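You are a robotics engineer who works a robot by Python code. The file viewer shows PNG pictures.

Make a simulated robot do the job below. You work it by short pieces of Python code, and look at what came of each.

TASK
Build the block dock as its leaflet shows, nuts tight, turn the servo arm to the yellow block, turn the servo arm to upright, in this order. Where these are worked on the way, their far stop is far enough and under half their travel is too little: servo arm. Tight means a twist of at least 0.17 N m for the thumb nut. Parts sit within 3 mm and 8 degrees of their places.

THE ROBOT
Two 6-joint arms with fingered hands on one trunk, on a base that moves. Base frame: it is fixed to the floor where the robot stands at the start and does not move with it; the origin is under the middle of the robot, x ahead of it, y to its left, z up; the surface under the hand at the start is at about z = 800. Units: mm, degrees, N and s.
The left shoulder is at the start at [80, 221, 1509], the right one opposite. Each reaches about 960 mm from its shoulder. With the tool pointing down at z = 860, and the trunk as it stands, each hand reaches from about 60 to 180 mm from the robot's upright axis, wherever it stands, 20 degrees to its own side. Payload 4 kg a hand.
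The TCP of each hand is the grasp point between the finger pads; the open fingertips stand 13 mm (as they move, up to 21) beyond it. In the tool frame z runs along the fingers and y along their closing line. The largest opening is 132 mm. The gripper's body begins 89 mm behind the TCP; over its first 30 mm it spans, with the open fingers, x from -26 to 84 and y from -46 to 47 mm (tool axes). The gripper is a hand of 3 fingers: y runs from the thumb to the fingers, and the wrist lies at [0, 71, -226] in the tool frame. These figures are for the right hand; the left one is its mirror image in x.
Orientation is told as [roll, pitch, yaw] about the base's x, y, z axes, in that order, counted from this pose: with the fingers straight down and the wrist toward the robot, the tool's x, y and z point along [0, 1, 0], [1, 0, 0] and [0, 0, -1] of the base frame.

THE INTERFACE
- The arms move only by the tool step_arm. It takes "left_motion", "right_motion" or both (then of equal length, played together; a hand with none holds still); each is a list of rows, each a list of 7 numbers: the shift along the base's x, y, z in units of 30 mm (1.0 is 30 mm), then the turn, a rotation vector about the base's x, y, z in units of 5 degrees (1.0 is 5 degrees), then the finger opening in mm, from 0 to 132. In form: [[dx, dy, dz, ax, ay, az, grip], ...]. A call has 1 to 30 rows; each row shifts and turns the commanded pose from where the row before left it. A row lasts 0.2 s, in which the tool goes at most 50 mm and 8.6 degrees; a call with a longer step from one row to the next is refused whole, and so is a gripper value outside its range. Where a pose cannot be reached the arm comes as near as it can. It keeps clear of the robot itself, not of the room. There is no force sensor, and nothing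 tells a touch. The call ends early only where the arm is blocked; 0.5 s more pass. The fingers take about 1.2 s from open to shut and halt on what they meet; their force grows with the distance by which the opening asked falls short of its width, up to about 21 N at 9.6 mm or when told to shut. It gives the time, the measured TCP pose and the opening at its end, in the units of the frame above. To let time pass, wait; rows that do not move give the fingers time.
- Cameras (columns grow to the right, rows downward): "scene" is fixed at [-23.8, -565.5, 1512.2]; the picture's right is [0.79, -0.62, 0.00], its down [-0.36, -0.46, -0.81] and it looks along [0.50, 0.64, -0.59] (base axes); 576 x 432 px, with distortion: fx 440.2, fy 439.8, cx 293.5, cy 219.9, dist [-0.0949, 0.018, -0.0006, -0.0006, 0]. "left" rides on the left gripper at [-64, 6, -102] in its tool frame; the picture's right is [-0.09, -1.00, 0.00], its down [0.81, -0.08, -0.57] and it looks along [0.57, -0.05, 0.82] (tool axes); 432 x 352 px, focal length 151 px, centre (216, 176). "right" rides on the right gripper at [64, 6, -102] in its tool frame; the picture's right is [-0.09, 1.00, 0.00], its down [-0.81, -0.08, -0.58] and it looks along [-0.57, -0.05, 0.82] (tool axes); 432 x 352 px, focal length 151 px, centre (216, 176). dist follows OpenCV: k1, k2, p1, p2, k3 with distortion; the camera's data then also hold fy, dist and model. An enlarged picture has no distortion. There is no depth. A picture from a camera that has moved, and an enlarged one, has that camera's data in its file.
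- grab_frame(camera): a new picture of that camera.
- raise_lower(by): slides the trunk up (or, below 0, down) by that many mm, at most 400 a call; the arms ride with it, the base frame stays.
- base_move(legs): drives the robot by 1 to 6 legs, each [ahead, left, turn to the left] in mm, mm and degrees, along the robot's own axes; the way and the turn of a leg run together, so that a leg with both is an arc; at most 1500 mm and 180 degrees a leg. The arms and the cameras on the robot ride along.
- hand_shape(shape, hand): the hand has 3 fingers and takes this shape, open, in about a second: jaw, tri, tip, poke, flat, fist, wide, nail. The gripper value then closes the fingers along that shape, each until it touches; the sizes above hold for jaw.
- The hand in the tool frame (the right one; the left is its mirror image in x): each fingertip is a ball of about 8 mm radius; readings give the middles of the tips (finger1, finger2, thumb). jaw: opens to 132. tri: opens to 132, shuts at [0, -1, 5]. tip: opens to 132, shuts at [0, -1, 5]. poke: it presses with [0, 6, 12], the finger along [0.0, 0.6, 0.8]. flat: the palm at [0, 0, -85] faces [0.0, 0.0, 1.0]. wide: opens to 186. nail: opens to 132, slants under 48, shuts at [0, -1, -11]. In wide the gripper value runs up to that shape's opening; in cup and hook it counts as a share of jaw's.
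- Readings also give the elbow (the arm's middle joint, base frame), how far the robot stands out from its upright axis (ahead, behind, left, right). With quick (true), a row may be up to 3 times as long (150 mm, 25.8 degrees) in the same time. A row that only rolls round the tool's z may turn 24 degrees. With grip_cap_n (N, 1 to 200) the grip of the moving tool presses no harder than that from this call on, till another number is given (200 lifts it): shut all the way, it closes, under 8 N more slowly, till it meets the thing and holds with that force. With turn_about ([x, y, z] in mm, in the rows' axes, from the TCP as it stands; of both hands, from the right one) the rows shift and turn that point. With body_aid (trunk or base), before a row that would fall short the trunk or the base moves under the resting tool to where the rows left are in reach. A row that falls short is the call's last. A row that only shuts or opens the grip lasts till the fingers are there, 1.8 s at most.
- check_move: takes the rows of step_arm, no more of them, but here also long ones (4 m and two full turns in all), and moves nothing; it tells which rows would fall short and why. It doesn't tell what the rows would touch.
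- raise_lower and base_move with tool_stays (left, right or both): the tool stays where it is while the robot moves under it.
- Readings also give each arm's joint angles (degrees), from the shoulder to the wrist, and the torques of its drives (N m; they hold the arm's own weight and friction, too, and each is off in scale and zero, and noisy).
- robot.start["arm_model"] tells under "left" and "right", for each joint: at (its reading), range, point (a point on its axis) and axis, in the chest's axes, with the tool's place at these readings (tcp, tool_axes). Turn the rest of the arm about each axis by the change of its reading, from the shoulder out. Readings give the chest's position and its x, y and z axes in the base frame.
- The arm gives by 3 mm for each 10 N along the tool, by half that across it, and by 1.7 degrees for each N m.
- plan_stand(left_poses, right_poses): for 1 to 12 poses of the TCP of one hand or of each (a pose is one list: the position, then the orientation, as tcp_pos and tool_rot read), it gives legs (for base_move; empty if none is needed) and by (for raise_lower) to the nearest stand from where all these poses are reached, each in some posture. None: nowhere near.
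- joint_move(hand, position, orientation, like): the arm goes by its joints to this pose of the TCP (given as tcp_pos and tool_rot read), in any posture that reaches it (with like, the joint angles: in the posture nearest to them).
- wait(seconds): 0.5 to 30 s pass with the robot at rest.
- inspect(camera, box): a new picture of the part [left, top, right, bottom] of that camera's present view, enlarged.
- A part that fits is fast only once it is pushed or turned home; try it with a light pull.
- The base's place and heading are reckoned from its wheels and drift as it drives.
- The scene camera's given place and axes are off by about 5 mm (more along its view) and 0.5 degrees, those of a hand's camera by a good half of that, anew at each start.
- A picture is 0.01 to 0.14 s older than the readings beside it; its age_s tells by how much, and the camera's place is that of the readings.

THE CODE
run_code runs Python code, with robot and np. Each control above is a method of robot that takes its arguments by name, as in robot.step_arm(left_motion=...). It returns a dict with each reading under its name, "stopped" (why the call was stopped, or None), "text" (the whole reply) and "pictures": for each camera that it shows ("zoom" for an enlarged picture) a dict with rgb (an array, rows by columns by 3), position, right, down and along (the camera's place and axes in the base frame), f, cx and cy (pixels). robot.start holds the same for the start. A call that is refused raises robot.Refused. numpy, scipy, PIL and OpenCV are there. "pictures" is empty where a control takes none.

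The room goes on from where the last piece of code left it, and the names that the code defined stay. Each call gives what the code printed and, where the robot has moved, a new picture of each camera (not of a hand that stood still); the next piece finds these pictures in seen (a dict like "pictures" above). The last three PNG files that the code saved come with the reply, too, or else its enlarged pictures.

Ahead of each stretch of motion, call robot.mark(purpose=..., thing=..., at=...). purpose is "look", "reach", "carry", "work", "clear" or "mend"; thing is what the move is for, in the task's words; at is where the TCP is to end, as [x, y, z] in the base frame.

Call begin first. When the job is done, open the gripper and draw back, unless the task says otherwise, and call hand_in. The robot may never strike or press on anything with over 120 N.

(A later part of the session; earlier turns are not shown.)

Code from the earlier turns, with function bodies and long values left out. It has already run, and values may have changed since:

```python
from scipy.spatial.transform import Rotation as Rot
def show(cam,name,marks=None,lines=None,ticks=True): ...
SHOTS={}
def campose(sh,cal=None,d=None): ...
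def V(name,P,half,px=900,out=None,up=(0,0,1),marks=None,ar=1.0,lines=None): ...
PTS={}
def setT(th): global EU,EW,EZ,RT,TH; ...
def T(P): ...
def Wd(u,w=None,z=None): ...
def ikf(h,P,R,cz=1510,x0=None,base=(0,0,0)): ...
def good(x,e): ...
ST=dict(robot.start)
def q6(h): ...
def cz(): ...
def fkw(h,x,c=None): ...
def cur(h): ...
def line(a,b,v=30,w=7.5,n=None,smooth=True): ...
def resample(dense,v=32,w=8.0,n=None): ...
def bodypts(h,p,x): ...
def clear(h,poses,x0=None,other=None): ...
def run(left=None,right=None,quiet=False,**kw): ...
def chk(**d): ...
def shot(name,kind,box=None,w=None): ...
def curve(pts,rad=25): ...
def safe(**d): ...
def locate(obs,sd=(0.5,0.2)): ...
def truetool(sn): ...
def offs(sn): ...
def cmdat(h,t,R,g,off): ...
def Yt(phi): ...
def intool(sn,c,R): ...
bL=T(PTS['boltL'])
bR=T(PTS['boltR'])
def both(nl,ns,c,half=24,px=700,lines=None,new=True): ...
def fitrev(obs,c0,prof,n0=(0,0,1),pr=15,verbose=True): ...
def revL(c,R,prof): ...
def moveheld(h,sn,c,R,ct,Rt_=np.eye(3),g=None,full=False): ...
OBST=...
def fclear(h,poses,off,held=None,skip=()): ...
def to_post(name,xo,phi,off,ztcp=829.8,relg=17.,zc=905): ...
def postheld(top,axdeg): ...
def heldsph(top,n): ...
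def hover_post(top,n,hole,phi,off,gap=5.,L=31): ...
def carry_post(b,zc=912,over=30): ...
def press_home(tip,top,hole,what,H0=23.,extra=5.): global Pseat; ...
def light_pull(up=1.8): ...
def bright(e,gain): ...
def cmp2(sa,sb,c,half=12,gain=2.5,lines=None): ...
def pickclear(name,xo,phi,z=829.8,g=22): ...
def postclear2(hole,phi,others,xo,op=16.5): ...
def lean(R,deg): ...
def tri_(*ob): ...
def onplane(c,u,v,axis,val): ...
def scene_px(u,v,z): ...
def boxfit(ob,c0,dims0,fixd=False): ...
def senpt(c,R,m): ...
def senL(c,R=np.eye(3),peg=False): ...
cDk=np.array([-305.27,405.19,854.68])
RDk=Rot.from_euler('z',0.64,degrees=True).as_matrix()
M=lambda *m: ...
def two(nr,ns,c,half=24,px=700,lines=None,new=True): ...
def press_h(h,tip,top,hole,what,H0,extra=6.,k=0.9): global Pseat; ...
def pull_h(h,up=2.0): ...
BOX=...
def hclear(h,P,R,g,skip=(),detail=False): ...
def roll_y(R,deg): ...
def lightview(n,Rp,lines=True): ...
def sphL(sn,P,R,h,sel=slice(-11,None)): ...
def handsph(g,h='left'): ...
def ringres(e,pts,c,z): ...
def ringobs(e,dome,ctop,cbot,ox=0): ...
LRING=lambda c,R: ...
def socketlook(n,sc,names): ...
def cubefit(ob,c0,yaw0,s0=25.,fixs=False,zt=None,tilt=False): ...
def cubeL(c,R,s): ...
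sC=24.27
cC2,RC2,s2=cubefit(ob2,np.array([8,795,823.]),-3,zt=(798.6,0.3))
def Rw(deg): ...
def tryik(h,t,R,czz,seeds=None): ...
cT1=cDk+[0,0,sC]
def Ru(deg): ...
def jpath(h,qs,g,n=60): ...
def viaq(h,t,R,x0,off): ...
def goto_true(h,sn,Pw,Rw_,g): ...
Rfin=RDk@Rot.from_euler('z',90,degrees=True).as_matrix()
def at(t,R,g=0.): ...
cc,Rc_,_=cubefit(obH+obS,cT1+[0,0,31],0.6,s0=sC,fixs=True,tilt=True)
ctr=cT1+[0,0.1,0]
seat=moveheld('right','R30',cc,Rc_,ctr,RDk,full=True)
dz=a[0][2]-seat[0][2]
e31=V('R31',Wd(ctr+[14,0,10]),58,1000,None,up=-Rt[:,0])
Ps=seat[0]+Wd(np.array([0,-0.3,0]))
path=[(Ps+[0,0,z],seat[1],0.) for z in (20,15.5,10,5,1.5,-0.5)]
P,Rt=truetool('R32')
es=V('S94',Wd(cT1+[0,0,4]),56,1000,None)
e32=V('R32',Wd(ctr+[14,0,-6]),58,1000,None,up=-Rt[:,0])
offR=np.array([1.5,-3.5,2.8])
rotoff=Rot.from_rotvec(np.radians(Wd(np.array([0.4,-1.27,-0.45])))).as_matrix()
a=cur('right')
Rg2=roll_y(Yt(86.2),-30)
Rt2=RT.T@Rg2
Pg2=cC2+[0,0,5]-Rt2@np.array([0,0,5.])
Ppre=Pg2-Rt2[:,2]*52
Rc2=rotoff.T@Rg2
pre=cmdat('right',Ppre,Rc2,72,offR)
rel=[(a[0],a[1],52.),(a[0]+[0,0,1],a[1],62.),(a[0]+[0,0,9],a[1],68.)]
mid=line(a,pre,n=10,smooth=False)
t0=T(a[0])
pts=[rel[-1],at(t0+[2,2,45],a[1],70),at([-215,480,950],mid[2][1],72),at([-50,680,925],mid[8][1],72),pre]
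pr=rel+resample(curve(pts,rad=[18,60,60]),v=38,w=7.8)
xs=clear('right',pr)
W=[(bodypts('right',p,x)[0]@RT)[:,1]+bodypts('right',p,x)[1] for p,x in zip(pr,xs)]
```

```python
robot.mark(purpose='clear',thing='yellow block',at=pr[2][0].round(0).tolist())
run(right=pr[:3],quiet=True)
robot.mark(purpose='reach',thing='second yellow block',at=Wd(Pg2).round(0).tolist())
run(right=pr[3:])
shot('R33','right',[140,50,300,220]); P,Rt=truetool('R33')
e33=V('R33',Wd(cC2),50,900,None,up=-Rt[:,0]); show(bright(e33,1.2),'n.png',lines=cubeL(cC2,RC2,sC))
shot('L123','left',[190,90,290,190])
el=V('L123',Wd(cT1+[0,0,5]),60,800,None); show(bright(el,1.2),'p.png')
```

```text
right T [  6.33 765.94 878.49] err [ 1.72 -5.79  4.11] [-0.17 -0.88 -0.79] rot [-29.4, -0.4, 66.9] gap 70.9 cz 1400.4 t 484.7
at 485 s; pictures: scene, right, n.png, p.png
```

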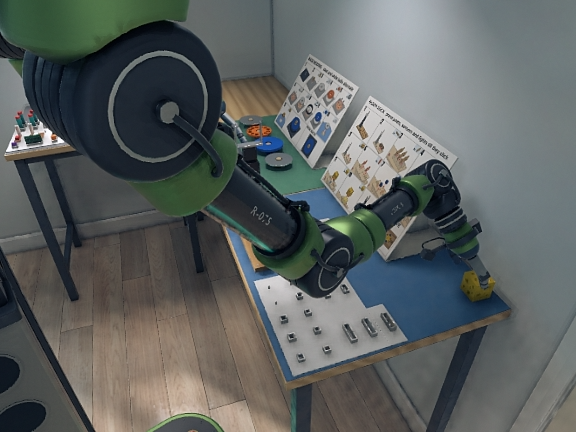

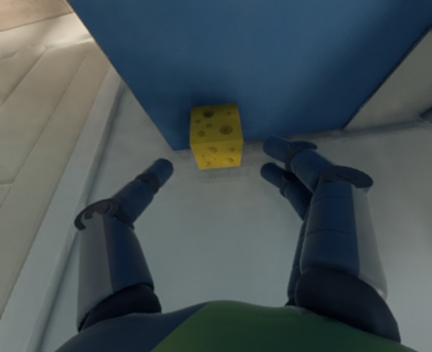

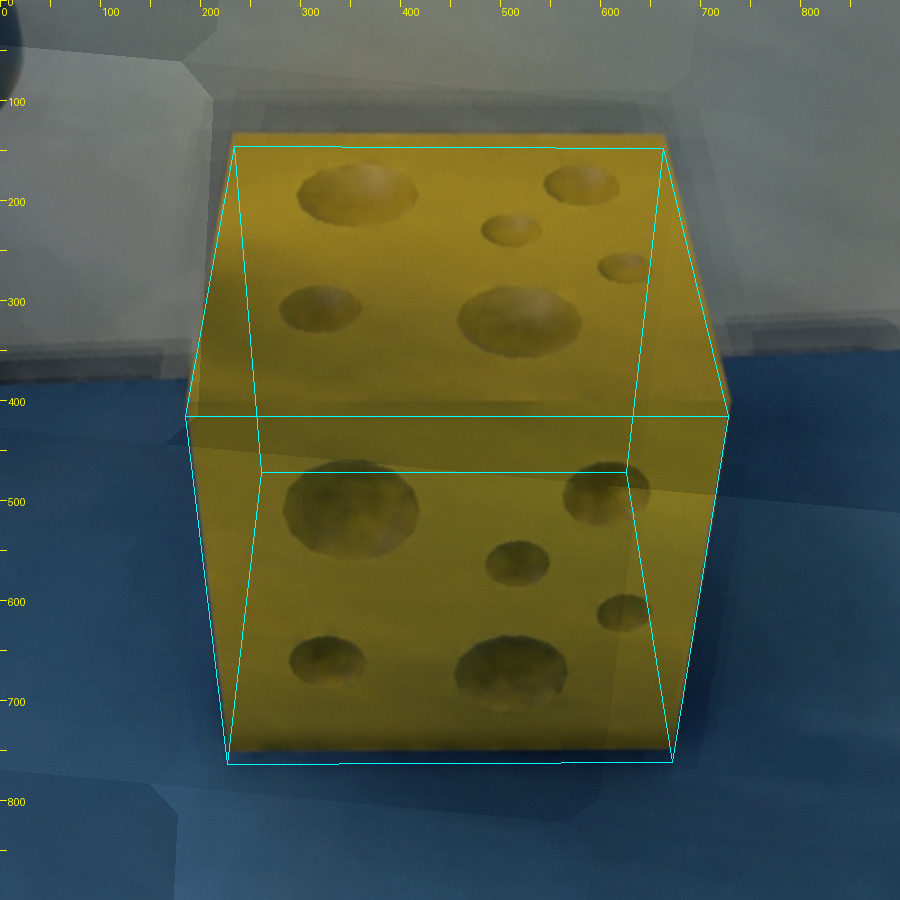

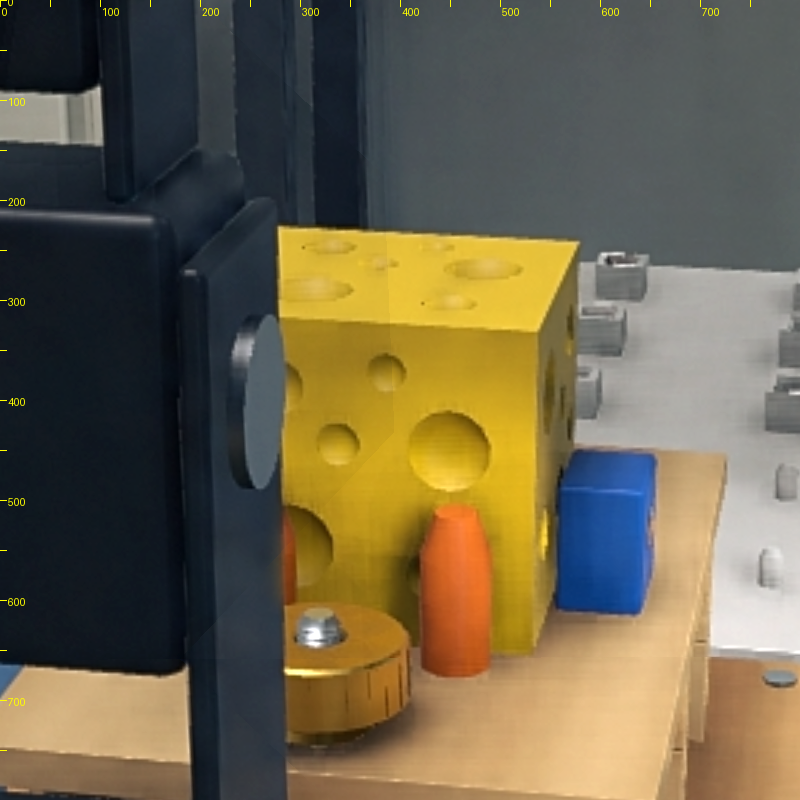

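```python
ob=[(e33,234,132,(-1,1,1)),(e33,664,134,(1,1,1)),(e33,186,401,(-1,-1,1)),(e33,732,400,(1,-1,1)),(e33,226,752,(-1,-1,-1)),(e33,675,750,(1,-1,-1))]
c2r,R2r,_=cubefit(ob,cC2,-3.8,s0=sC,fixs=True,tilt=True)
Rgoal=roll_y(RT@R2r@RT.T@Yt(90),-30)
tg=goto_true('right','R33',Wd(c2r+[0,0,5])-Rgoal@np.array([0,0,5.0]),Rgoal,66); a=cur('right')
print(T(tg[0]-a[0]),np.degrees(T(Rot.from_matrix(tg[1]@a[1].T).as_rotvec())))
path=[(p[0],p[1],g) for p,g in zip(line(a,tg,n=5),(72,71,69,67,66))]
xs=clear('right',path)
if safe(right=path):
    run(right=path)
    shot('R34','right',[150,80,290,220]); P,Rt=truetool('R34')
    e34=V('R34',Wd(c2r),50,900,None,up=-Rt[:,0]); show(bright(e34,1.3),'n.png',lines=cubeL(c2r,R2r,sC)); print(ST['right_fingertips'])
```

```text
centre [  8.06 796.94 824.49] yaw -3.69 tilt [0.  0.1] half 24.27 sd [0.1  0.3  0.25 0.23 0.   0.24 0.22] res [0.09, 0.08, 0.08, 0.02, 0.15, 0.12]
[  1.57535848  28.50705046 -44.674131  ] [ 0.5727679  -0.29036129  0.46138784]
right 5 rows {'servo': 400, 'leaf': 50, 'low': 811, 'arm': 332} end q [ -6.  41.  36. -49. -78. -40.]  []
right T [  7.07 796.13 832.99] err [ 0.88 -4.1   3.28] [-0.38 -0.84 -1.42] rot [-29.7, -0.1, 66.9] gap 65.6 cz 1400.4 t 486.1
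[[12.2, 40.8, 5.2], [-12.6, 41.3, 5.2], [0.1, -41.7, 3.7]]
at 486 s; pictures: scene, right, n.png
```

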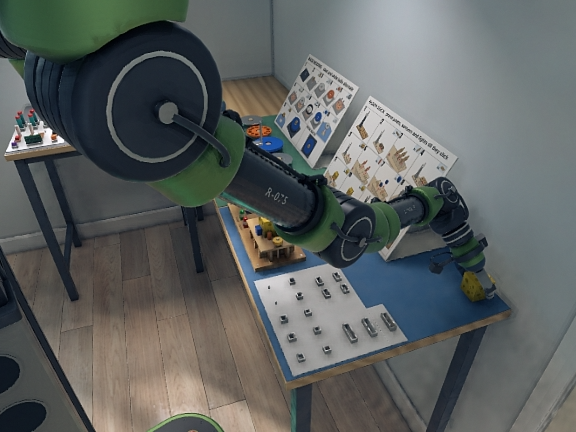

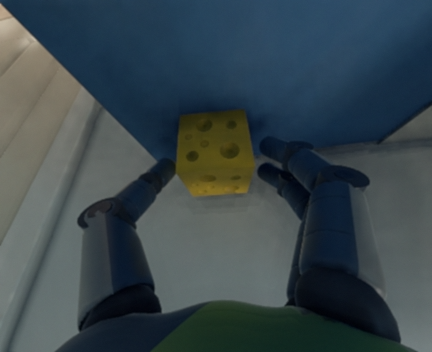

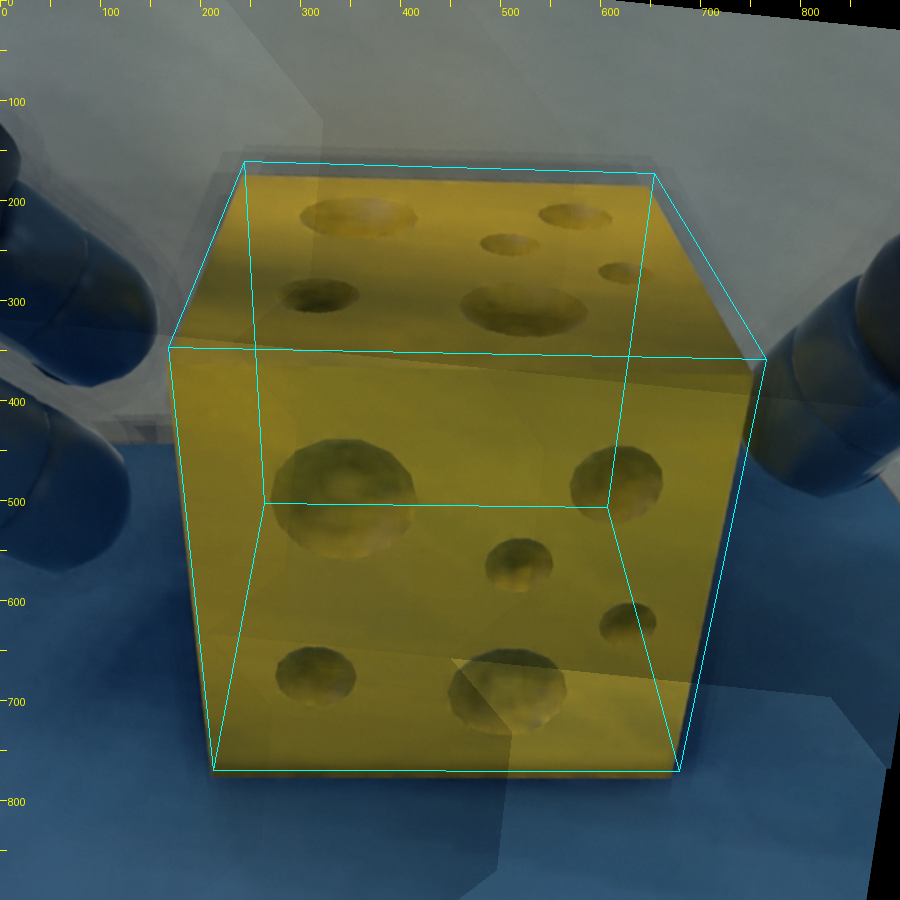

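```python
a=cur('right')
run(right=[(a[0],a[1],0.)],grip_cap_n=16); print(ST['right_fingertips'])
shot('R35','right',[150,80,290,220]); P,Rt=truetool('R35')
e35=V('R35',Wd(c2r),50,900,None,up=-Rt[:,0]); show(bright(e35,1.5),'n.png')
```

```text
right T [  7.12 796.06 832.96] err [ 0.93 -4.17  3.25] [-0.4  -0.82 -1.39] rot [-29.7, -0.1, 66.9] gap 43.7 cz 1400.4 t 487.7
[[12.2, 30.1, 4.9], [-12.8, 29.6, 5.5], [0.2, -30.1, 4.1]]
at 488 s; pictures: scene, right, n.png
```

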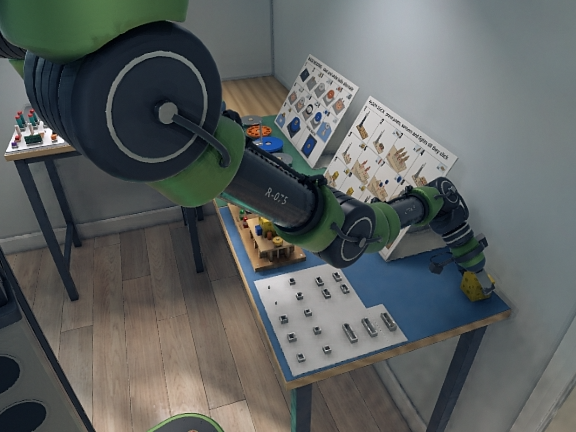

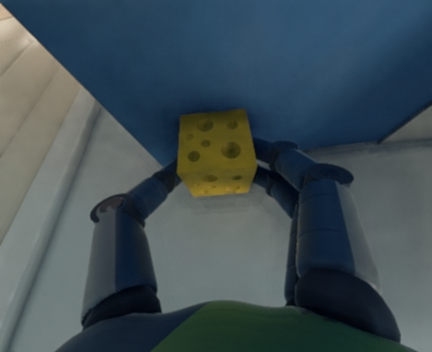

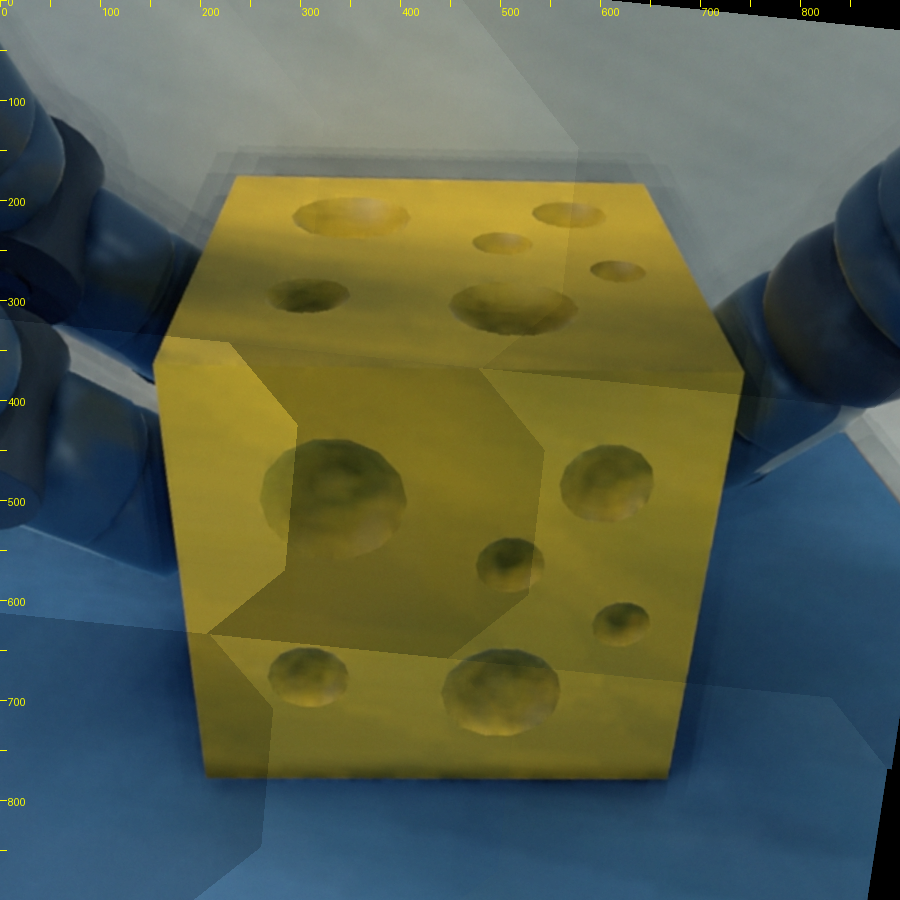

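```python
ob=[(e35,237,176,(-1,1,1)),(e35,644,184,(1,1,1)),(e35,154,364,(-1,-1,1)),(e35,744,372,(1,-1,1)),(e35,206,779,(-1,-1,-1)),(e35,667,780,(1,-1,-1))]
c2r,R2r,_=cubefit(ob,cC2,-3.8,s0=sC,fixs=True,tilt=True); intool('R35',c2r,R2r)
P,Rt=truetool('R35'); c2t=Rt.T@(Wd(c2r)-P); R2t=Rt.T@RT@R2r
ctr2=ctr+[0,0,2*sC]
tgt=moveheld('right','R35',c2r,R2r,ctr2+[0,0,11],Rfin,full=True); print(T(tgt[0]))
# the arm's rotation offset differs at the deck
dro=Rot.from_rotvec(np.radians(Wd(np.array([-0.4,-0.82,-1.39])-np.array([1.2,-0.4,-0.4])))).as_matrix(); tgt=(tgt[0],dro@tgt[1],0.)
a=cur('right'); mid=line(a,tgt,n=10,smooth=False)
t0=T(a[0]); t1=T(tgt[0])
pts=[a,at(t0+[-1,-10,35],a[1]),at([-45,690,925],mid[1][1]),at([-215,480,958],mid[7][1]),at([t1[0]+7,t1[1]+5,t1[2]+11],tgt[1]),tgt]
pr=resample(curve(pts,rad=[15,60,60,12]),v=38,w=7.5); print(len(pr))
xs=clear('right',pr); print([T(p[0]).round(0).tolist() for p in pr]); chk(right=pr)
```

```text
centre [  7.06 797.47 822.78] yaw -4.23 tilt [-0.09 -0.47] half 24.27 sd [0.09 0.24 0.16 0.24 0.   0.23 0.2 ] res [0.03, 0.05, 0.06, 0.06, 0.04, 0.07]
in tool [3.84 0.14 9.53] axis [-28.5   0.6]
[-304.78828543  409.71820555  945.41082275]
17
right 17 rows {'servo': 136, 'leaf': 56, 'low': 823, 'arm': 220} end q [ -42.   10.  105.  -21.  -73. -109.]  []
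[[6.0, 797.0, 842.0], [3.0, 785.0, 866.0], [-12.0, 757.0, 885.0], [-26.0, 728.0, 902.0], [-43.0, 699.0, 916.0], [-63.0, 669.0, 927.0], [-85.0, 641.0, 933.0], [-106.0, 614.0, 937.0], [-128.0, 587.0, 941.0], [-150.0, 560.0, 945.0], [-172.0, 533.0, 950.0], [-195.0, 506.0, 954.0], [-220.0, 480.0, 956.0], [-247.0, 455.0, 957.0], [-276.0, 432.0, 957.0], [-297.0, 415.0, 954.0], [-305.0, 410.0, 945.0]]
every row is in reach
right fingertips at the last pose, as now bent (base frame): [[451.0, 157.0, 940.0], [458.0, 177.0, 952.0], [511.0, 147.0, 945.0]]
at 488 s; pictures: scene
```

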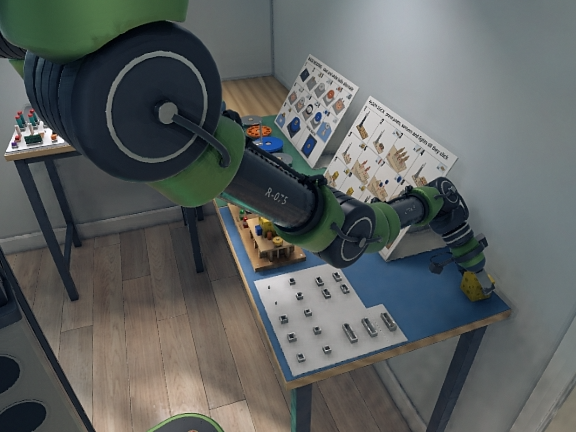

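```python
robot.mark(purpose='carry',thing='second yellow block',at=(tgt[0]-[0,0,11]).round(0).tolist())
run(right=pr); print(ST['right_fingertips'])
shot('R36','right',[120,20,310,230]); P,Rt=truetool('R36')
cE=T(P+Rt@c2t); RE=RT.T@Rt@R2t
e36=V('R36',Wd(ctr+[22,0,24]),75,1100,None,up=-Rt[:,0]); show(bright(e36,1.3),'p.png',marks=[Wd(OBST[k][0]*[1,1,0]+[0,0,877.7]) for k in ('P_h3','P_h4')]+[PTS['boltR']])
shot('S95','scene',[245,175,305,255],w=60)
es=V('S95',Wd(ctr+[0,0,30]),75,1000,None); show(bright(es,1.3),'n.png',lines=cubeL(ctr,RDk,sC))
print(cE,Rot.from_matrix(RE).as_euler('xyz',degrees=True))
```

```text
right T [-304.46  406.66  949.02] err [ 0.33 -3.06  3.61] [ 0.94 -0.15 -1.11] rot [-29.6, -2.1, 161.0] gap 43.7 cz 1399.4 t 491.6
[[12.2, 30.1, 4.9], [-12.8, 29.6, 5.5], [0.2, -30.1, 4.1]]
[-305.83482121  406.14916858  938.85188375] [-0.18265685  1.51257308 89.90966646]
at 492 s; pictures: scene, right, p.png, n.png
```

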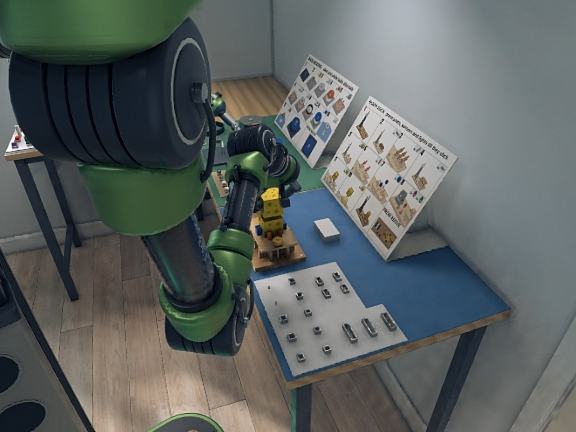

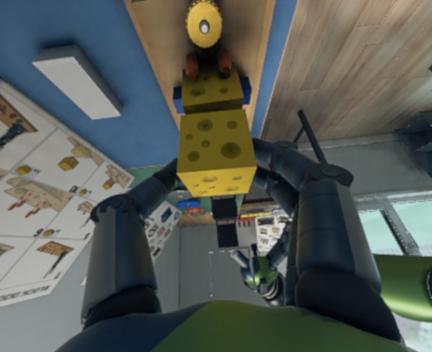

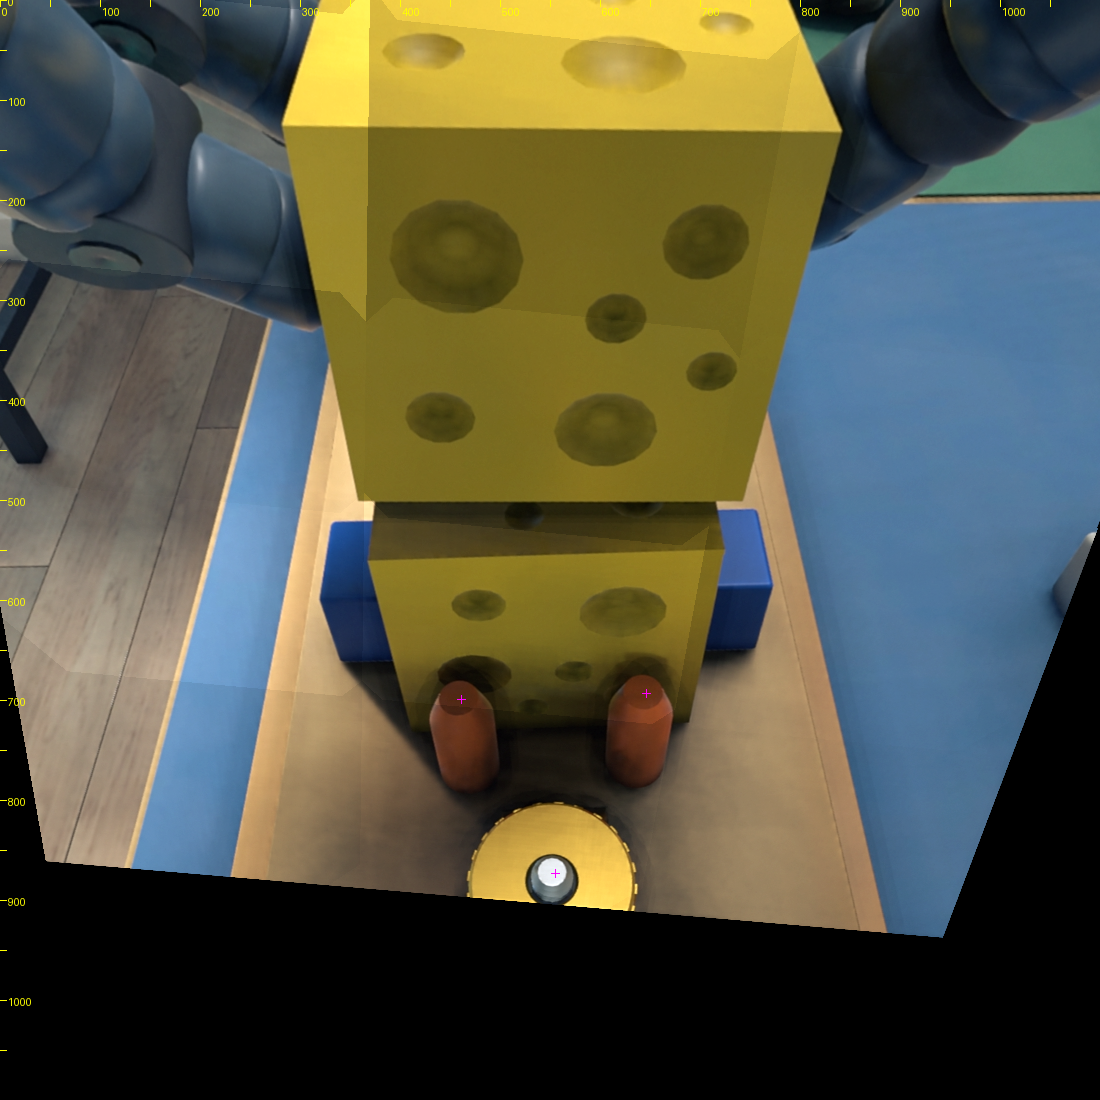

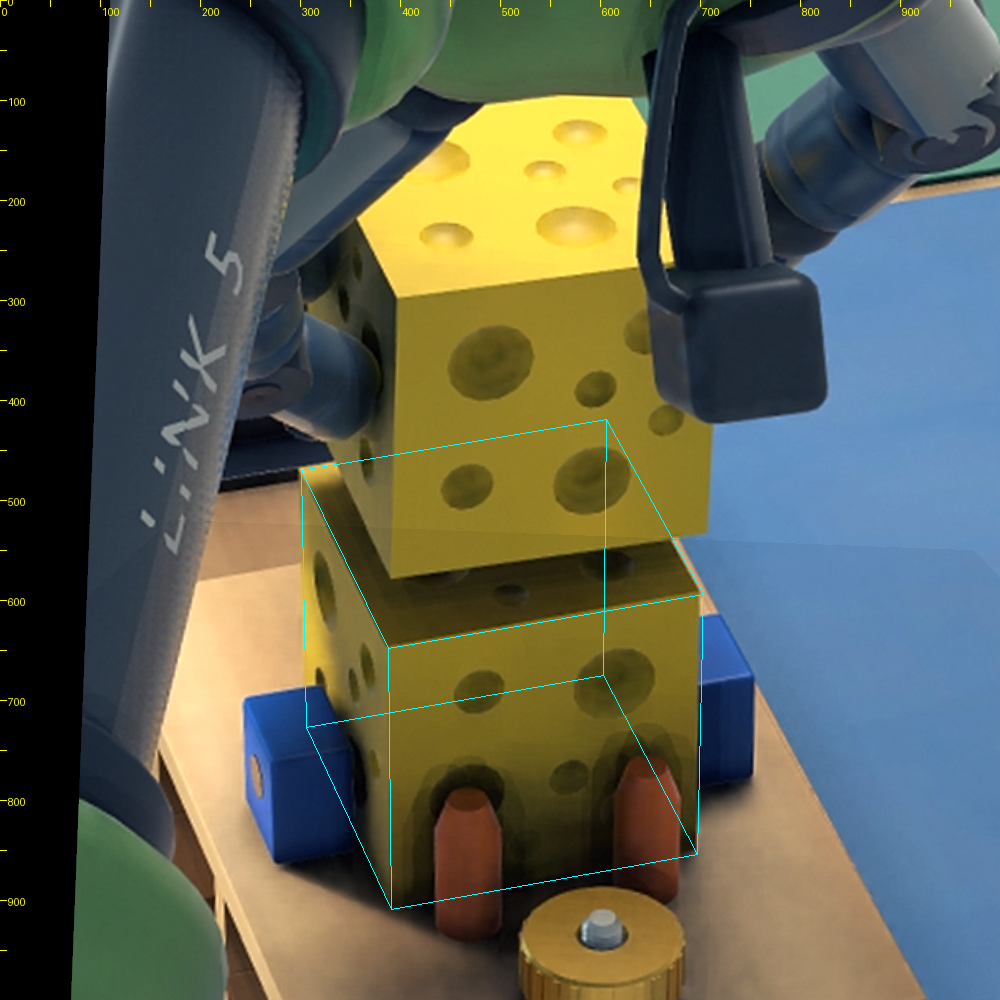

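```python
obs=[(e36,552,872,'boltR'),(e36,459,698,OBST['P_h4'][0]*[1,1,0]+[0,0,877.7]),(e36,642,692,OBST['P_h3'][0]*[1,1,0]+[0,0,877.7])]
obs+=[(e36,369,561,ctr+RDk@np.array([1,-1,1])*sC),(e36,724,549,ctr+RDk@np.array([1,1,1])*sC)]
locate(obs,sd=(1.5,0.3)); offR=offs('R36')
P,Rt=truetool('R36'); cE=T(P+Rt@c2t); RE=RT.T@Rt@R2t; print('from grip',cE.round(2),Rot.from_matrix(RE).as_euler('xyz',degrees=True).round(2))
obH=[(e36,283,124,(1,-1,1)),(e36,841,132,(1,1,1)),(e36,358,500,(1,-1,-1)),(e36,743,501,(1,1,-1))]
obS=[(es,397,297,(1,-1,1)),(es,391,579,(1,-1,-1)),(es,707,533,(1,1,-1))]
cubefit(obH,ctr2+[0,0,11],0.6,s0=sC,fixs=True,tilt=True)
cc,Rc_,_=cubefit(obH+obS,ctr2+[0,0,11],0.6,s0=sC,fixs=True,tilt=True); print(ctr2)
print('cube1'); cubefit([(es,299,467,(-1,-1,1)),(es,388,645,(1,-1,1)),(es,700,592,(1,1,1)),(e36,369,561,(1,-1,1)),(e36,724,549,(1,1,1)),(e36,411,732,(1,-1,-1)),(e36,689,722,(1,1,-1))],ctr,0.6,s0=sC,fixs=True,tilt=True)
```

```text
located R36 [-0.86 -1.5  -1.07 -0.59  0.04  0.11] res [0.21, 0.26, 0.16, 0.35, 0.62]
R36 true TCP [-303.37  407.34  949.16] off [ 1.42 -2.38  3.75] rot off [ 0.86  0.44 -1.17]
from grip [-304.85  406.82  939.01] [ 0.42  1.58 89.87]
centre [-305.29  407.03  938.9 ] yaw -0.27 tilt [-1.78  0.51] half 24.27 sd [0.33 0.19 0.37 0.49 0.   0.24 0.43] res [0.02, 0.03, 0.02, 0.03]
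centre [-305.43  407.    938.86] yaw -0.28 tilt [-1.73  0.38] half 24.27 sd [0.3  0.17 0.31 0.41 0.   0.19 0.38] res [0.08, 0.17, 0.07, 0.08, 0.37, 0.08, 0.44]
[-305.27  405.29  927.49]
cube1
centre [-306.32  405.1   878.92] yaw 0.92 tilt [-0.06  0.53] half 24.27 sd [0.25 0.13 0.33 0.26 0.   0.22 0.25] res [0.03, 0.32, 0.14, 0.16, 0.22, 0.05, 0.1]
at 492 s; pictures: none, as the robot has not moved
```

```python
sens=[(e36,320,599,cDk+RDk@np.array([8.6,-38.2,19.8])),(e36,772,585,cDk+RDk@np.array([8.6,38.2,19.8]))]
locate(obs[:3]+sens,sd=(1.5,0.25)); offR=offs('R36')
cc,Rc_,_=cubefit(obH+obS,ctr2+[0,0,11],0.6,s0=sC,fixs=True,tilt=True)
c1f,R1f,_=cubefit([(es,299,467,(-1,-1,1)),(es,388,645,(1,-1,1)),(es,700,592,(1,1,1)),(e36,369,561,(1,-1,1)),(e36,724,549,(1,1,1)),(e36,411,732,(1,-1,-1)),(e36,689,722,(1,1,-1))],ctr,0.6,s0=sC,fixs=True,tilt=True)
goal=np.array([-305.4,405.2,c1f[2]+2*sC])
seat=moveheld('right','R36',cc,Rc_,goal,RDk,full=True); a=cur('right'); dz=a[0][2]-seat[0][2]; print(T(seat[0]-a[0]))
```

```text
located R36 [-0.51  0.37 -0.36  0.11 -0.04  0.05] res [0.15, 0.11, 0.06, 0.09, 0.13]
R36 true TCP [-304.13  407.25  949.26] off [ 0.66 -2.47  3.85] rot off [ 0.9  -0.27 -1.16]
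centre [-305.92  406.84  938.88] yaw 0.03 tilt [-1.73 -0.21] half 24.27 sd [0.3  0.17 0.31 0.41 0.   0.19 0.38] res [0.17, 0.01, 0.18, 0.03, 0.23, 0.36, 0.04]
centre [-306.31  405.09  878.84] yaw 0.88 tilt [-0.09 -0.  ] half 24.27 sd [0.24 0.13 0.33 0.26 0.   0.22 0.25] res [0.1, 0.2, 0.2, 0.04, 0.23, 0.1, 0.14]
[  0.56076701  -1.93033833 -11.5051082 ]
at 492 s; pictures: none, as the robot has not moved
```

```python
path=[(seat[0]+[0,0,z],seat[1],0.) for z in (dz-2,dz-5.5,3,0.8,-0.7)]
if safe(right=path):
    run(right=path); print(ST['right_fingertips'])
    shot('S96','scene',[245,175,305,255],w=60); shot('R37','right',[130,20,300,210]); P,Rt=truetool('R37')
    es=V('S96',Wd(ctr+[0,0,24]),70,1000,None); show(bright(es,1.3),'n.png',lines=cubeL(goal,RDk,sC))
    e37=V('R37',Wd(ctr+[22,0,20]),66,1000,None,up=-Rt[:,0]); show(bright(e37,1.3),'p.png')
    shot('L124','left',[190,90,290,190])
    el=V('L124',Wd(ctr+[0,0,24]),65,800,None); show(bright(el,1.2),'m.png')
```

```text
right T [-302.96  403.33  936.79] err [ 1.27 -4.46  3.59] [ 0.99 -0.04 -1.04] rot [-30.0, -0.4, 161.5] gap 43.8 cz 1399.4 t 492.9
[[12.2, 30.1, 4.9], [-12.8, 29.6, 5.5], [0.2, -30.1, 4.1]]
at 493 s; pictures: scene, right, n.png, p.png, m.png
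```

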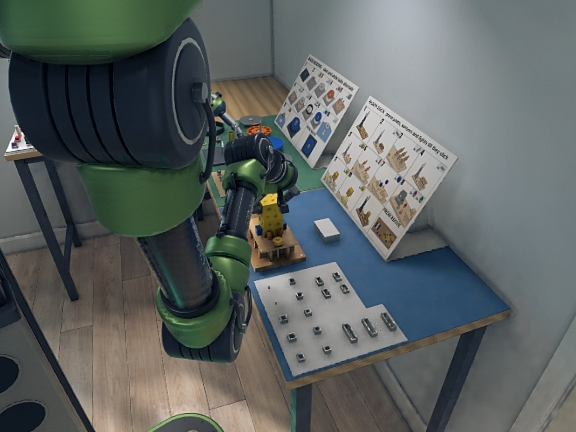

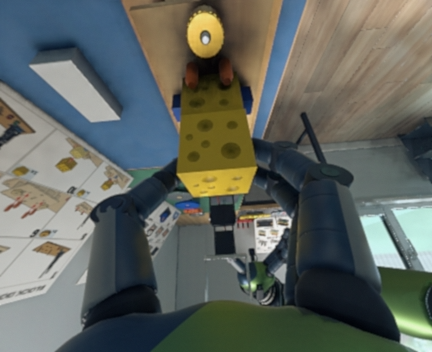

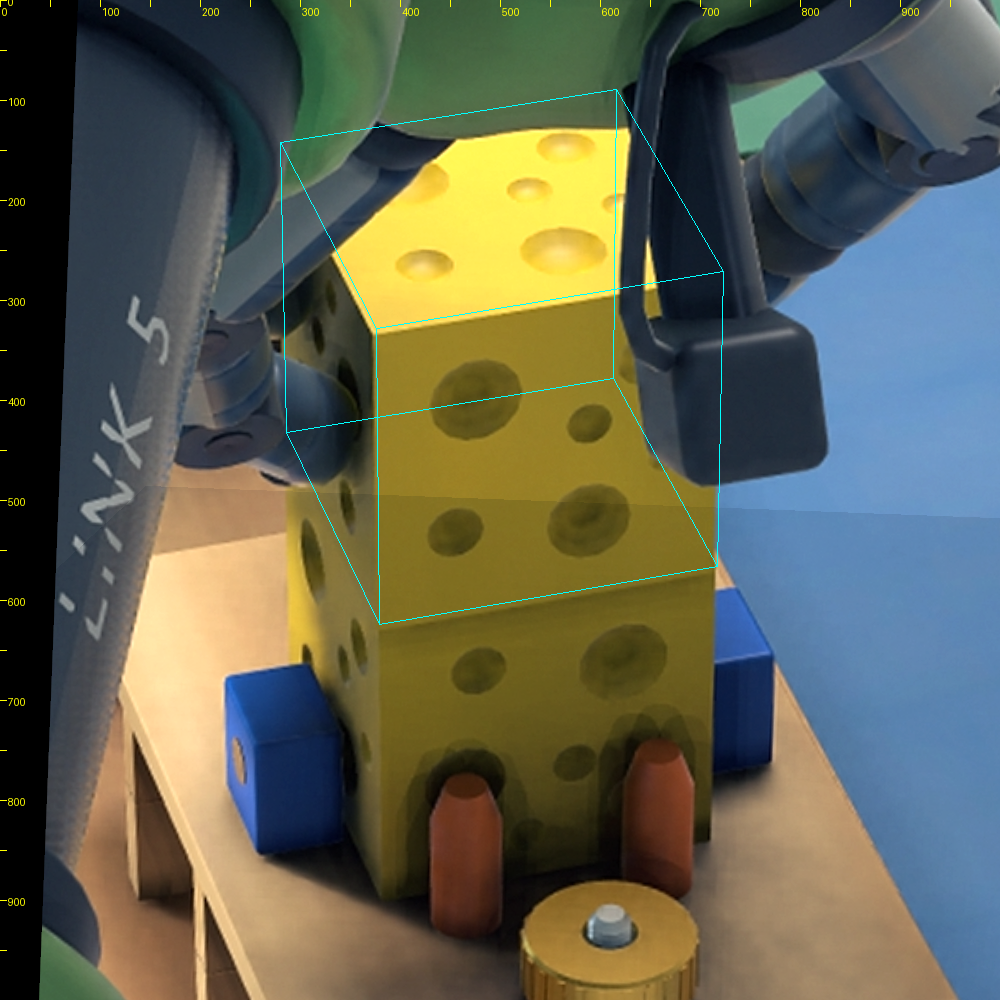

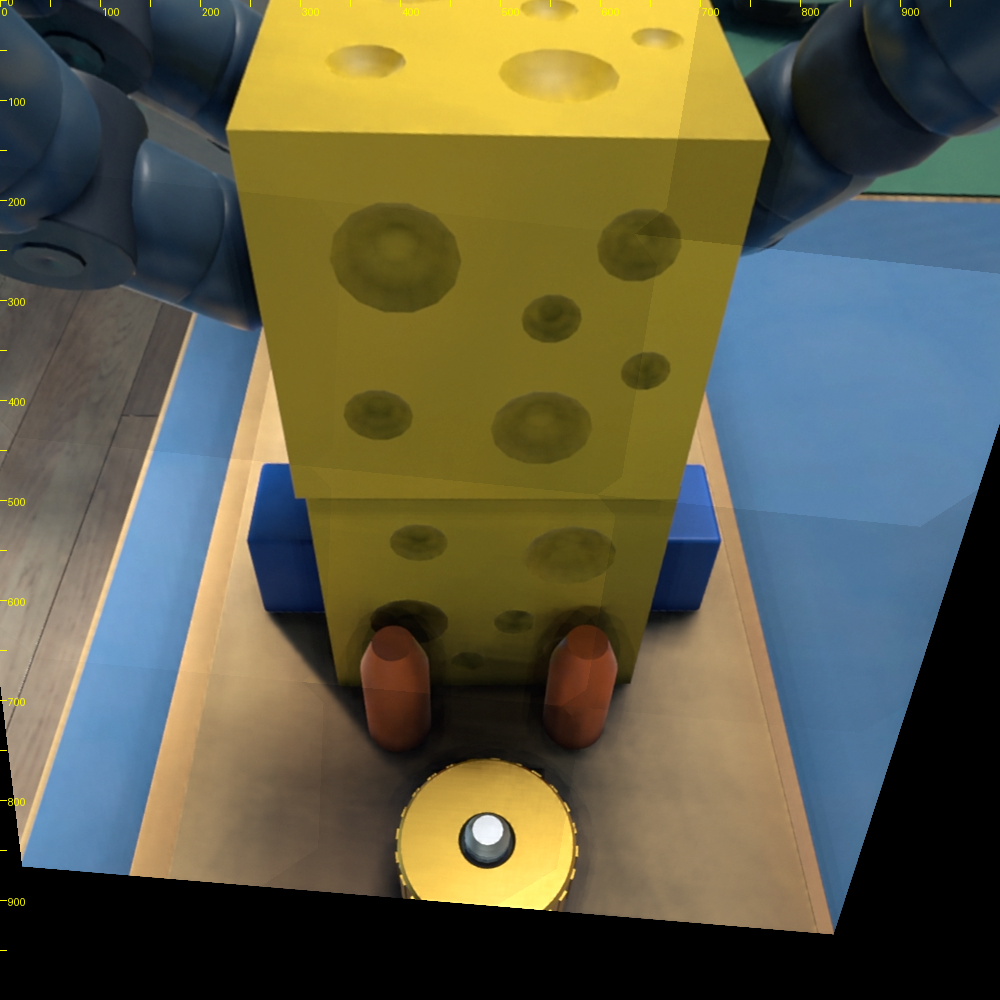

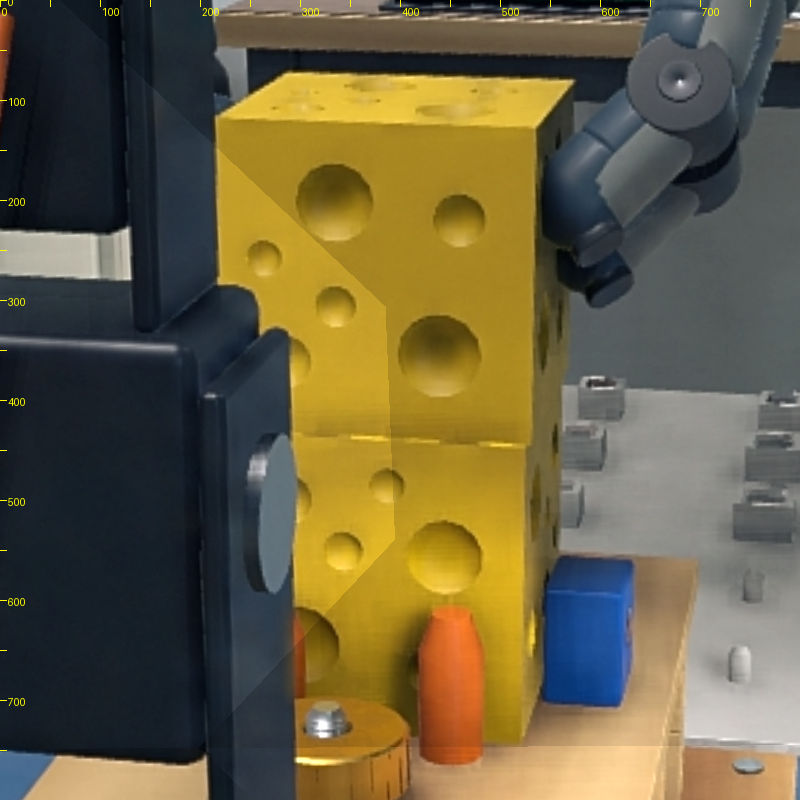

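```python
obs=[(e37,487,829,'boltR'),(e37,392,643,OBST['P_h4'][0]*[1,1,0]+[0,0,877.7]),(e37,586,642,OBST['P_h3'][0]*[1,1,0]+[0,0,877.7]),
     (e37,248,540,cDk+RDk@np.array([8.6,-38.2,19.8])),(e37,721,540,cDk+RDk@np.array([8.6,38.2,19.8]))]
locate(obs,sd=(1.5,0.25)); offR=offs('R37')
obH=[(e37,227,129,(1,-1,1)),(e37,770,140,(1,1,1)),(e37,296,498,(1,-1,-1)),(e37,678,499,(1,1,-1))]
obS=[(es,375,334,(1,-1,1)),(es,378,628,(1,-1,-1)),(es,716,570,(1,1,-1))]
cc,Rc_,_=cubefit(obH+obS,goal,0.6,s0=sC,fixs=True,tilt=True)
cubefit(obH+obS,goal,0.6,s0=sC,fixs=True,zt=(903.2,0.1))
cubefit([(e37,337,685,(1,-1,-1)),(e37,631,683,(1,1,-1)),(es,383,899,(1,-1,-1)),(es,711,840,(1,1,-1))],ctr,0.6,s0=sC,fixs=True,zt=(854.68,0.1))
print((bL+bR)/2,cDk)
```

```text
located R37 [-1.23  0.74 -0.6   0.07  0.02  0.11] res [0.09, 0.06, 0.08, 0.09, 0.11]
R37 true TCP [-302.58  404.52  937.53] off [ 1.65 -3.27  4.32] rot off [ 0.88 -0.1  -1.06]
centre [-304.06  404.5   927.69] yaw 0.75 tilt [0.   0.11] half 24.27 sd [0.3  0.16 0.31 0.39 0.   0.19 0.36] res [0.06, 0.14, 0.02, 0.06, 0.16, 0.17, 0.07]
centre [-304.24  404.51  927.5 ] yaw 0.76 tilt [ 0. -0.] half 24.27 sd [0.17 0.15 0.09 0.32 0.   0.01 0.01] res [0.1, 0.08, 0.07, 0.05, 0.18, 0.22, 0.12]
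centre [-306.27  405.22  879.  ] yaw 0.74 tilt [-0. -0.] half 24.27 sd [0.16 0.18 0.1  0.34 0.   0.01 0.01] res [0.35, 0.08, 0.33, 0.14]
[-304.58327057  405.32440529  870.57574018] [-305.27  405.19  854.68]
at 493 s; pictures: none, as the robot has not moved
```

```python
a=cur('right'); d=Wd(np.array([-1.1,0.7,0]))
run(right=[(a[0]+d*0.5+[0,0,0.9],a[1],0.),(a[0]+d+[0,0,0.7],a[1],0.),(a[0]+d+[0,0,0.1],a[1],0.)])
shot('S97','scene',[245,175,305,255],w=60); shot('R38','right',[130,20,300,210]); P,Rt=truetool('R38')
es=V('S97',Wd(ctr+[0,0,24]),70,1000,None); show(bright(es,1.3),'n.png',lines=cubeL(goal,RDk,sC))
e38=V('R38',Wd(ctr+[22,0,20]),66,1000,None,up=-Rt[:,0]); show(bright(e38,1.3),'p.png')
```

```text
right T [-304.38  403.92  937.69] err [ 0.95 -4.56  4.39] [ 0.91 -0.04 -1.15] rot [-29.9, -0.4, 161.5] gap 43.8 cz 1399.4 t 493.6
at 494 s; pictures: scene, n.png, p.png
```

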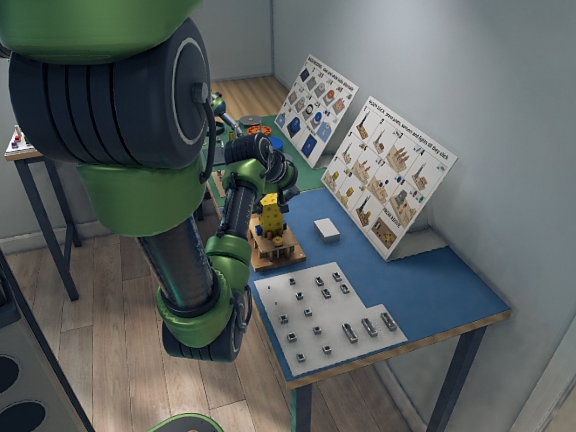

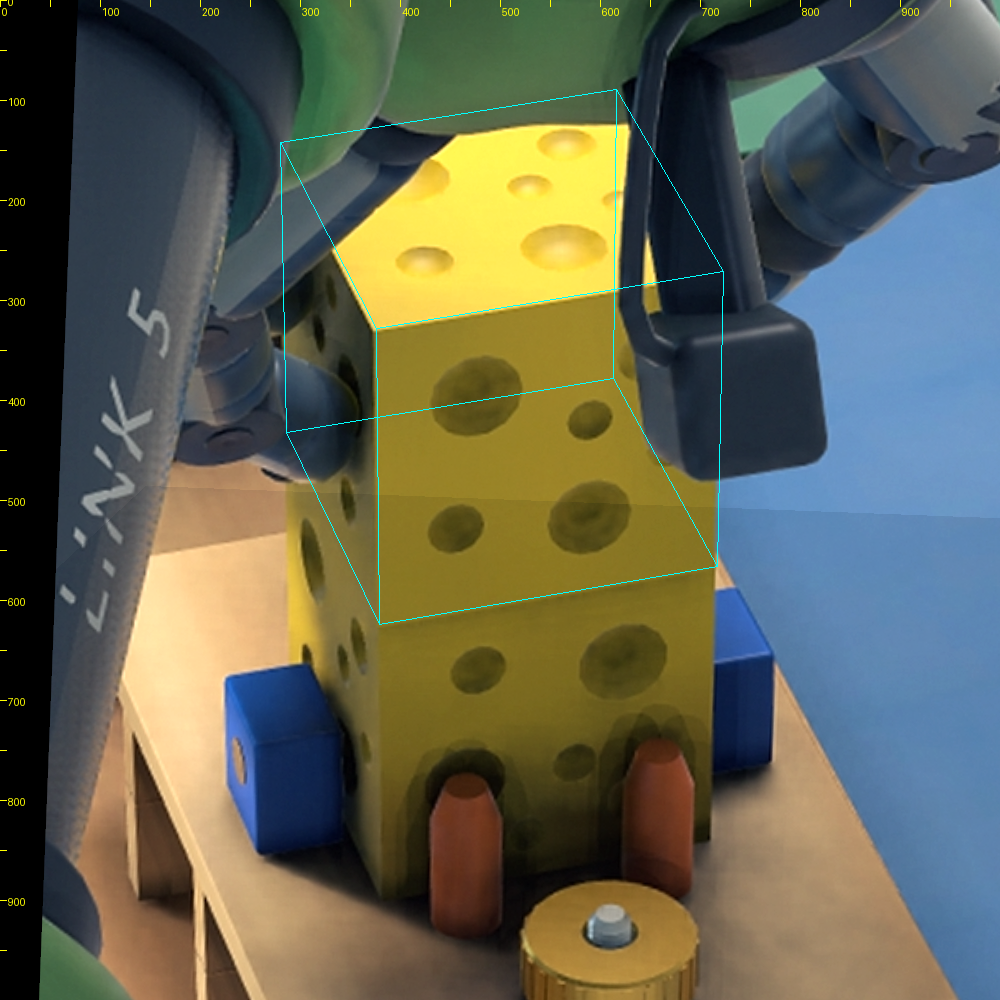

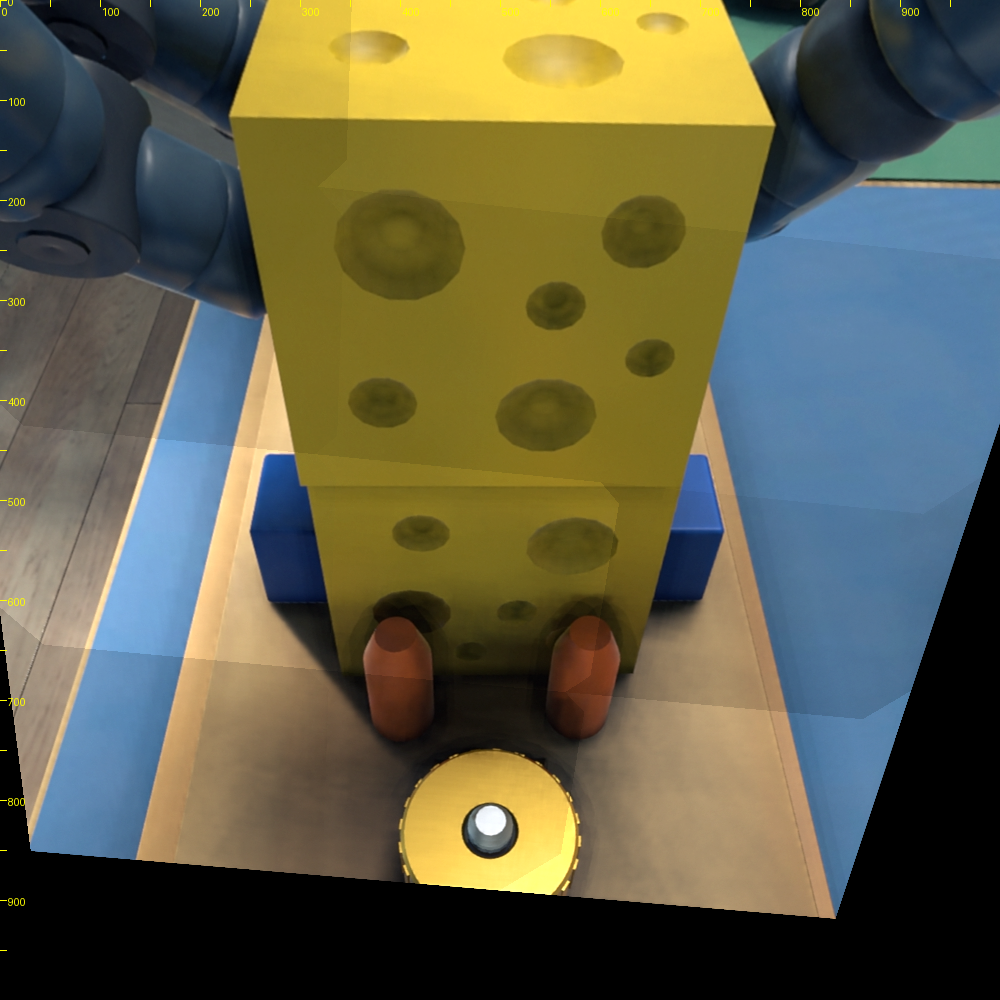

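```python
Cs=T(campose(SHOTS['S97'])[0]); print(Cs)
def occl(h,p,x):
    pp=[T(q) for q in fkw(h,x)[2]]+[T(p[0])]
    rad=[85,80,70,55,55,50]; S=[];Rr_=[]
    for i in range(len(pp)-1):
        for t in np.linspace(0,1,10): S.append(pp[i]*(1-t)+pp[i+1]*t); Rr_.append(rad[i])
    S=np.array(S); Rr_=np.array(Rr_); out=[]
    for q in ([-484,405,1070],[-484,405,950],[-484,405,860],[-305,405,950],[-305,405,860]):
        d=np.array(q,float)-Cs; L_=np.linalg.norm(d); d/=L_; t=np.clip((S-Cs)@d,0,L_)
        out.append(int((np.linalg.norm(S-Cs-t[:,None]*d,axis=1)-Rr_).min()))
    return out
print('now',occl('right',cur('right'),q6('right')))
Rn=cur('right')[1]
for t in ([-200,405,1000],[-150,405,950],[-180,480,980],[-150,520,1000],[-100,560,1000],[-180,350,960],[-150,330,930],[-100,420,900],[-50,450,900],[0,520,900]):
    for R,nm in ((Rn,'same'),(Yt(180),'vert'),(Yt(140),'v140')):
        x,e=ikf('right',Wd(np.array(t,float)),R,cz(),q6('right'))
        if good(x,e): print(t,nm,x.round(0),occl('right',(Wd(np.array(t,float)),R),x))
```

```text
[ 540.62403269  164.28017083 1513.32573465]
now [4, -48, -35, -45, 7]
[-200, 405, 1000] same [ -35.   -1.  127.  -15.  -81. -120.] [-5, -32, -47, -28, -16]
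[-200, 405, 1000] vert [ -45.   15.  113.  -37. -104. -133.] [-43, -30, -21, -23, 1]
[-150, 405, 950] same [ -29.  -10.  127.  -12.  -71. -123.] [17, 1, -21, -49, -38]
[-150, 405, 950] vert [ -42.    5.  116.  -34.  -98. -131.] [-18, -47, -37, -21, -10]
[-180, 480, 980] same [ -24.    3.  119.   -7.  -75. -129.] [14, 11, 8, -18, -38]
[-180, 480, 980] vert [ -35.   16.  107.  -32.  -96. -137.] [10, -15, -31, -40, -41]
[-150, 520, 1000] same [ -16.    6.  119.   -2.  -78. -135.] [12, 6, 1, 10, -13]
[-150, 520, 1000] vert [ -29.   18.  108.  -29.  -96. -143.] [7, -3, -12, -34, -67]
[-100, 560, 1000] same [  -7.    7.  117.    5.  -78. -143.] [11, 3, -3, 12, 5]
[-100, 560, 1000] vert [ -21.   17.  109.  -24.  -93. -149.] [4, -7, -18, -1, -36]
[-100, 560, 1000] v140 [ -24.   23.  101.  -43. -111. -118.] [0, -15, -29, -18, -48]
[-180, 350, 960] same [ -42.  -11.  130.  -21.  -76. -112.] [17, -25, -44, -35, -31]
[-180, 350, 960] vert [ -51.    6.  117.  -38. -103. -126.] [-3, -42, -47, -20, -31]
[-150, 330, 930] same [ -42.  -18.  131.  -22.  -70. -109.] [17, 17, -21, -15, -23]
[-150, 330, 930] vert [ -52.   -1.  119.  -38. -101. -122.] [17, -18, -31, -1, -12]
[-100, 420, 900] same [ -20.  -16.  124.   -5.  -61. -131.] [17, 25, 27, 9, -21]
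[-100, 420, 900] vert [ -36.   -3.  116.  -32.  -88. -132.] [17, -11, -30, -41, -25]
[-100, 420, 900] v140 [ -37.    4.  109.  -43. -111. -101.] [16, -15, -35, -38, -23]
[-50, 450, 900] same [  -7.  -16.  124.    6.  -61. -144.] [17, 26, 30, 46, 19]
[-50, 450, 900] vert [ -26.   -6.  119.  -27.  -84. -139.] [17, 18, 8, -20, -44]
[-50, 450, 900] v140 [ -29.    1.  112.  -42. -107. -107.] [16, 13, 2, -27, -44]
[0, 520, 900] same [   6.   -9.  117.   17.  -64. -159.] [17, 22, 22, 38, 40]
[0, 520, 900] vert [ -12.   -2.  116.  -20.  -79. -151.] [16, 14, 14, 29, 11]
[0, 520, 900] v140 [ -17.    4.  109.  -39.  -99. -115.] [14, 9, 5, 21, 2]
at 494 s; pictures: none, as the robot has not moved
```

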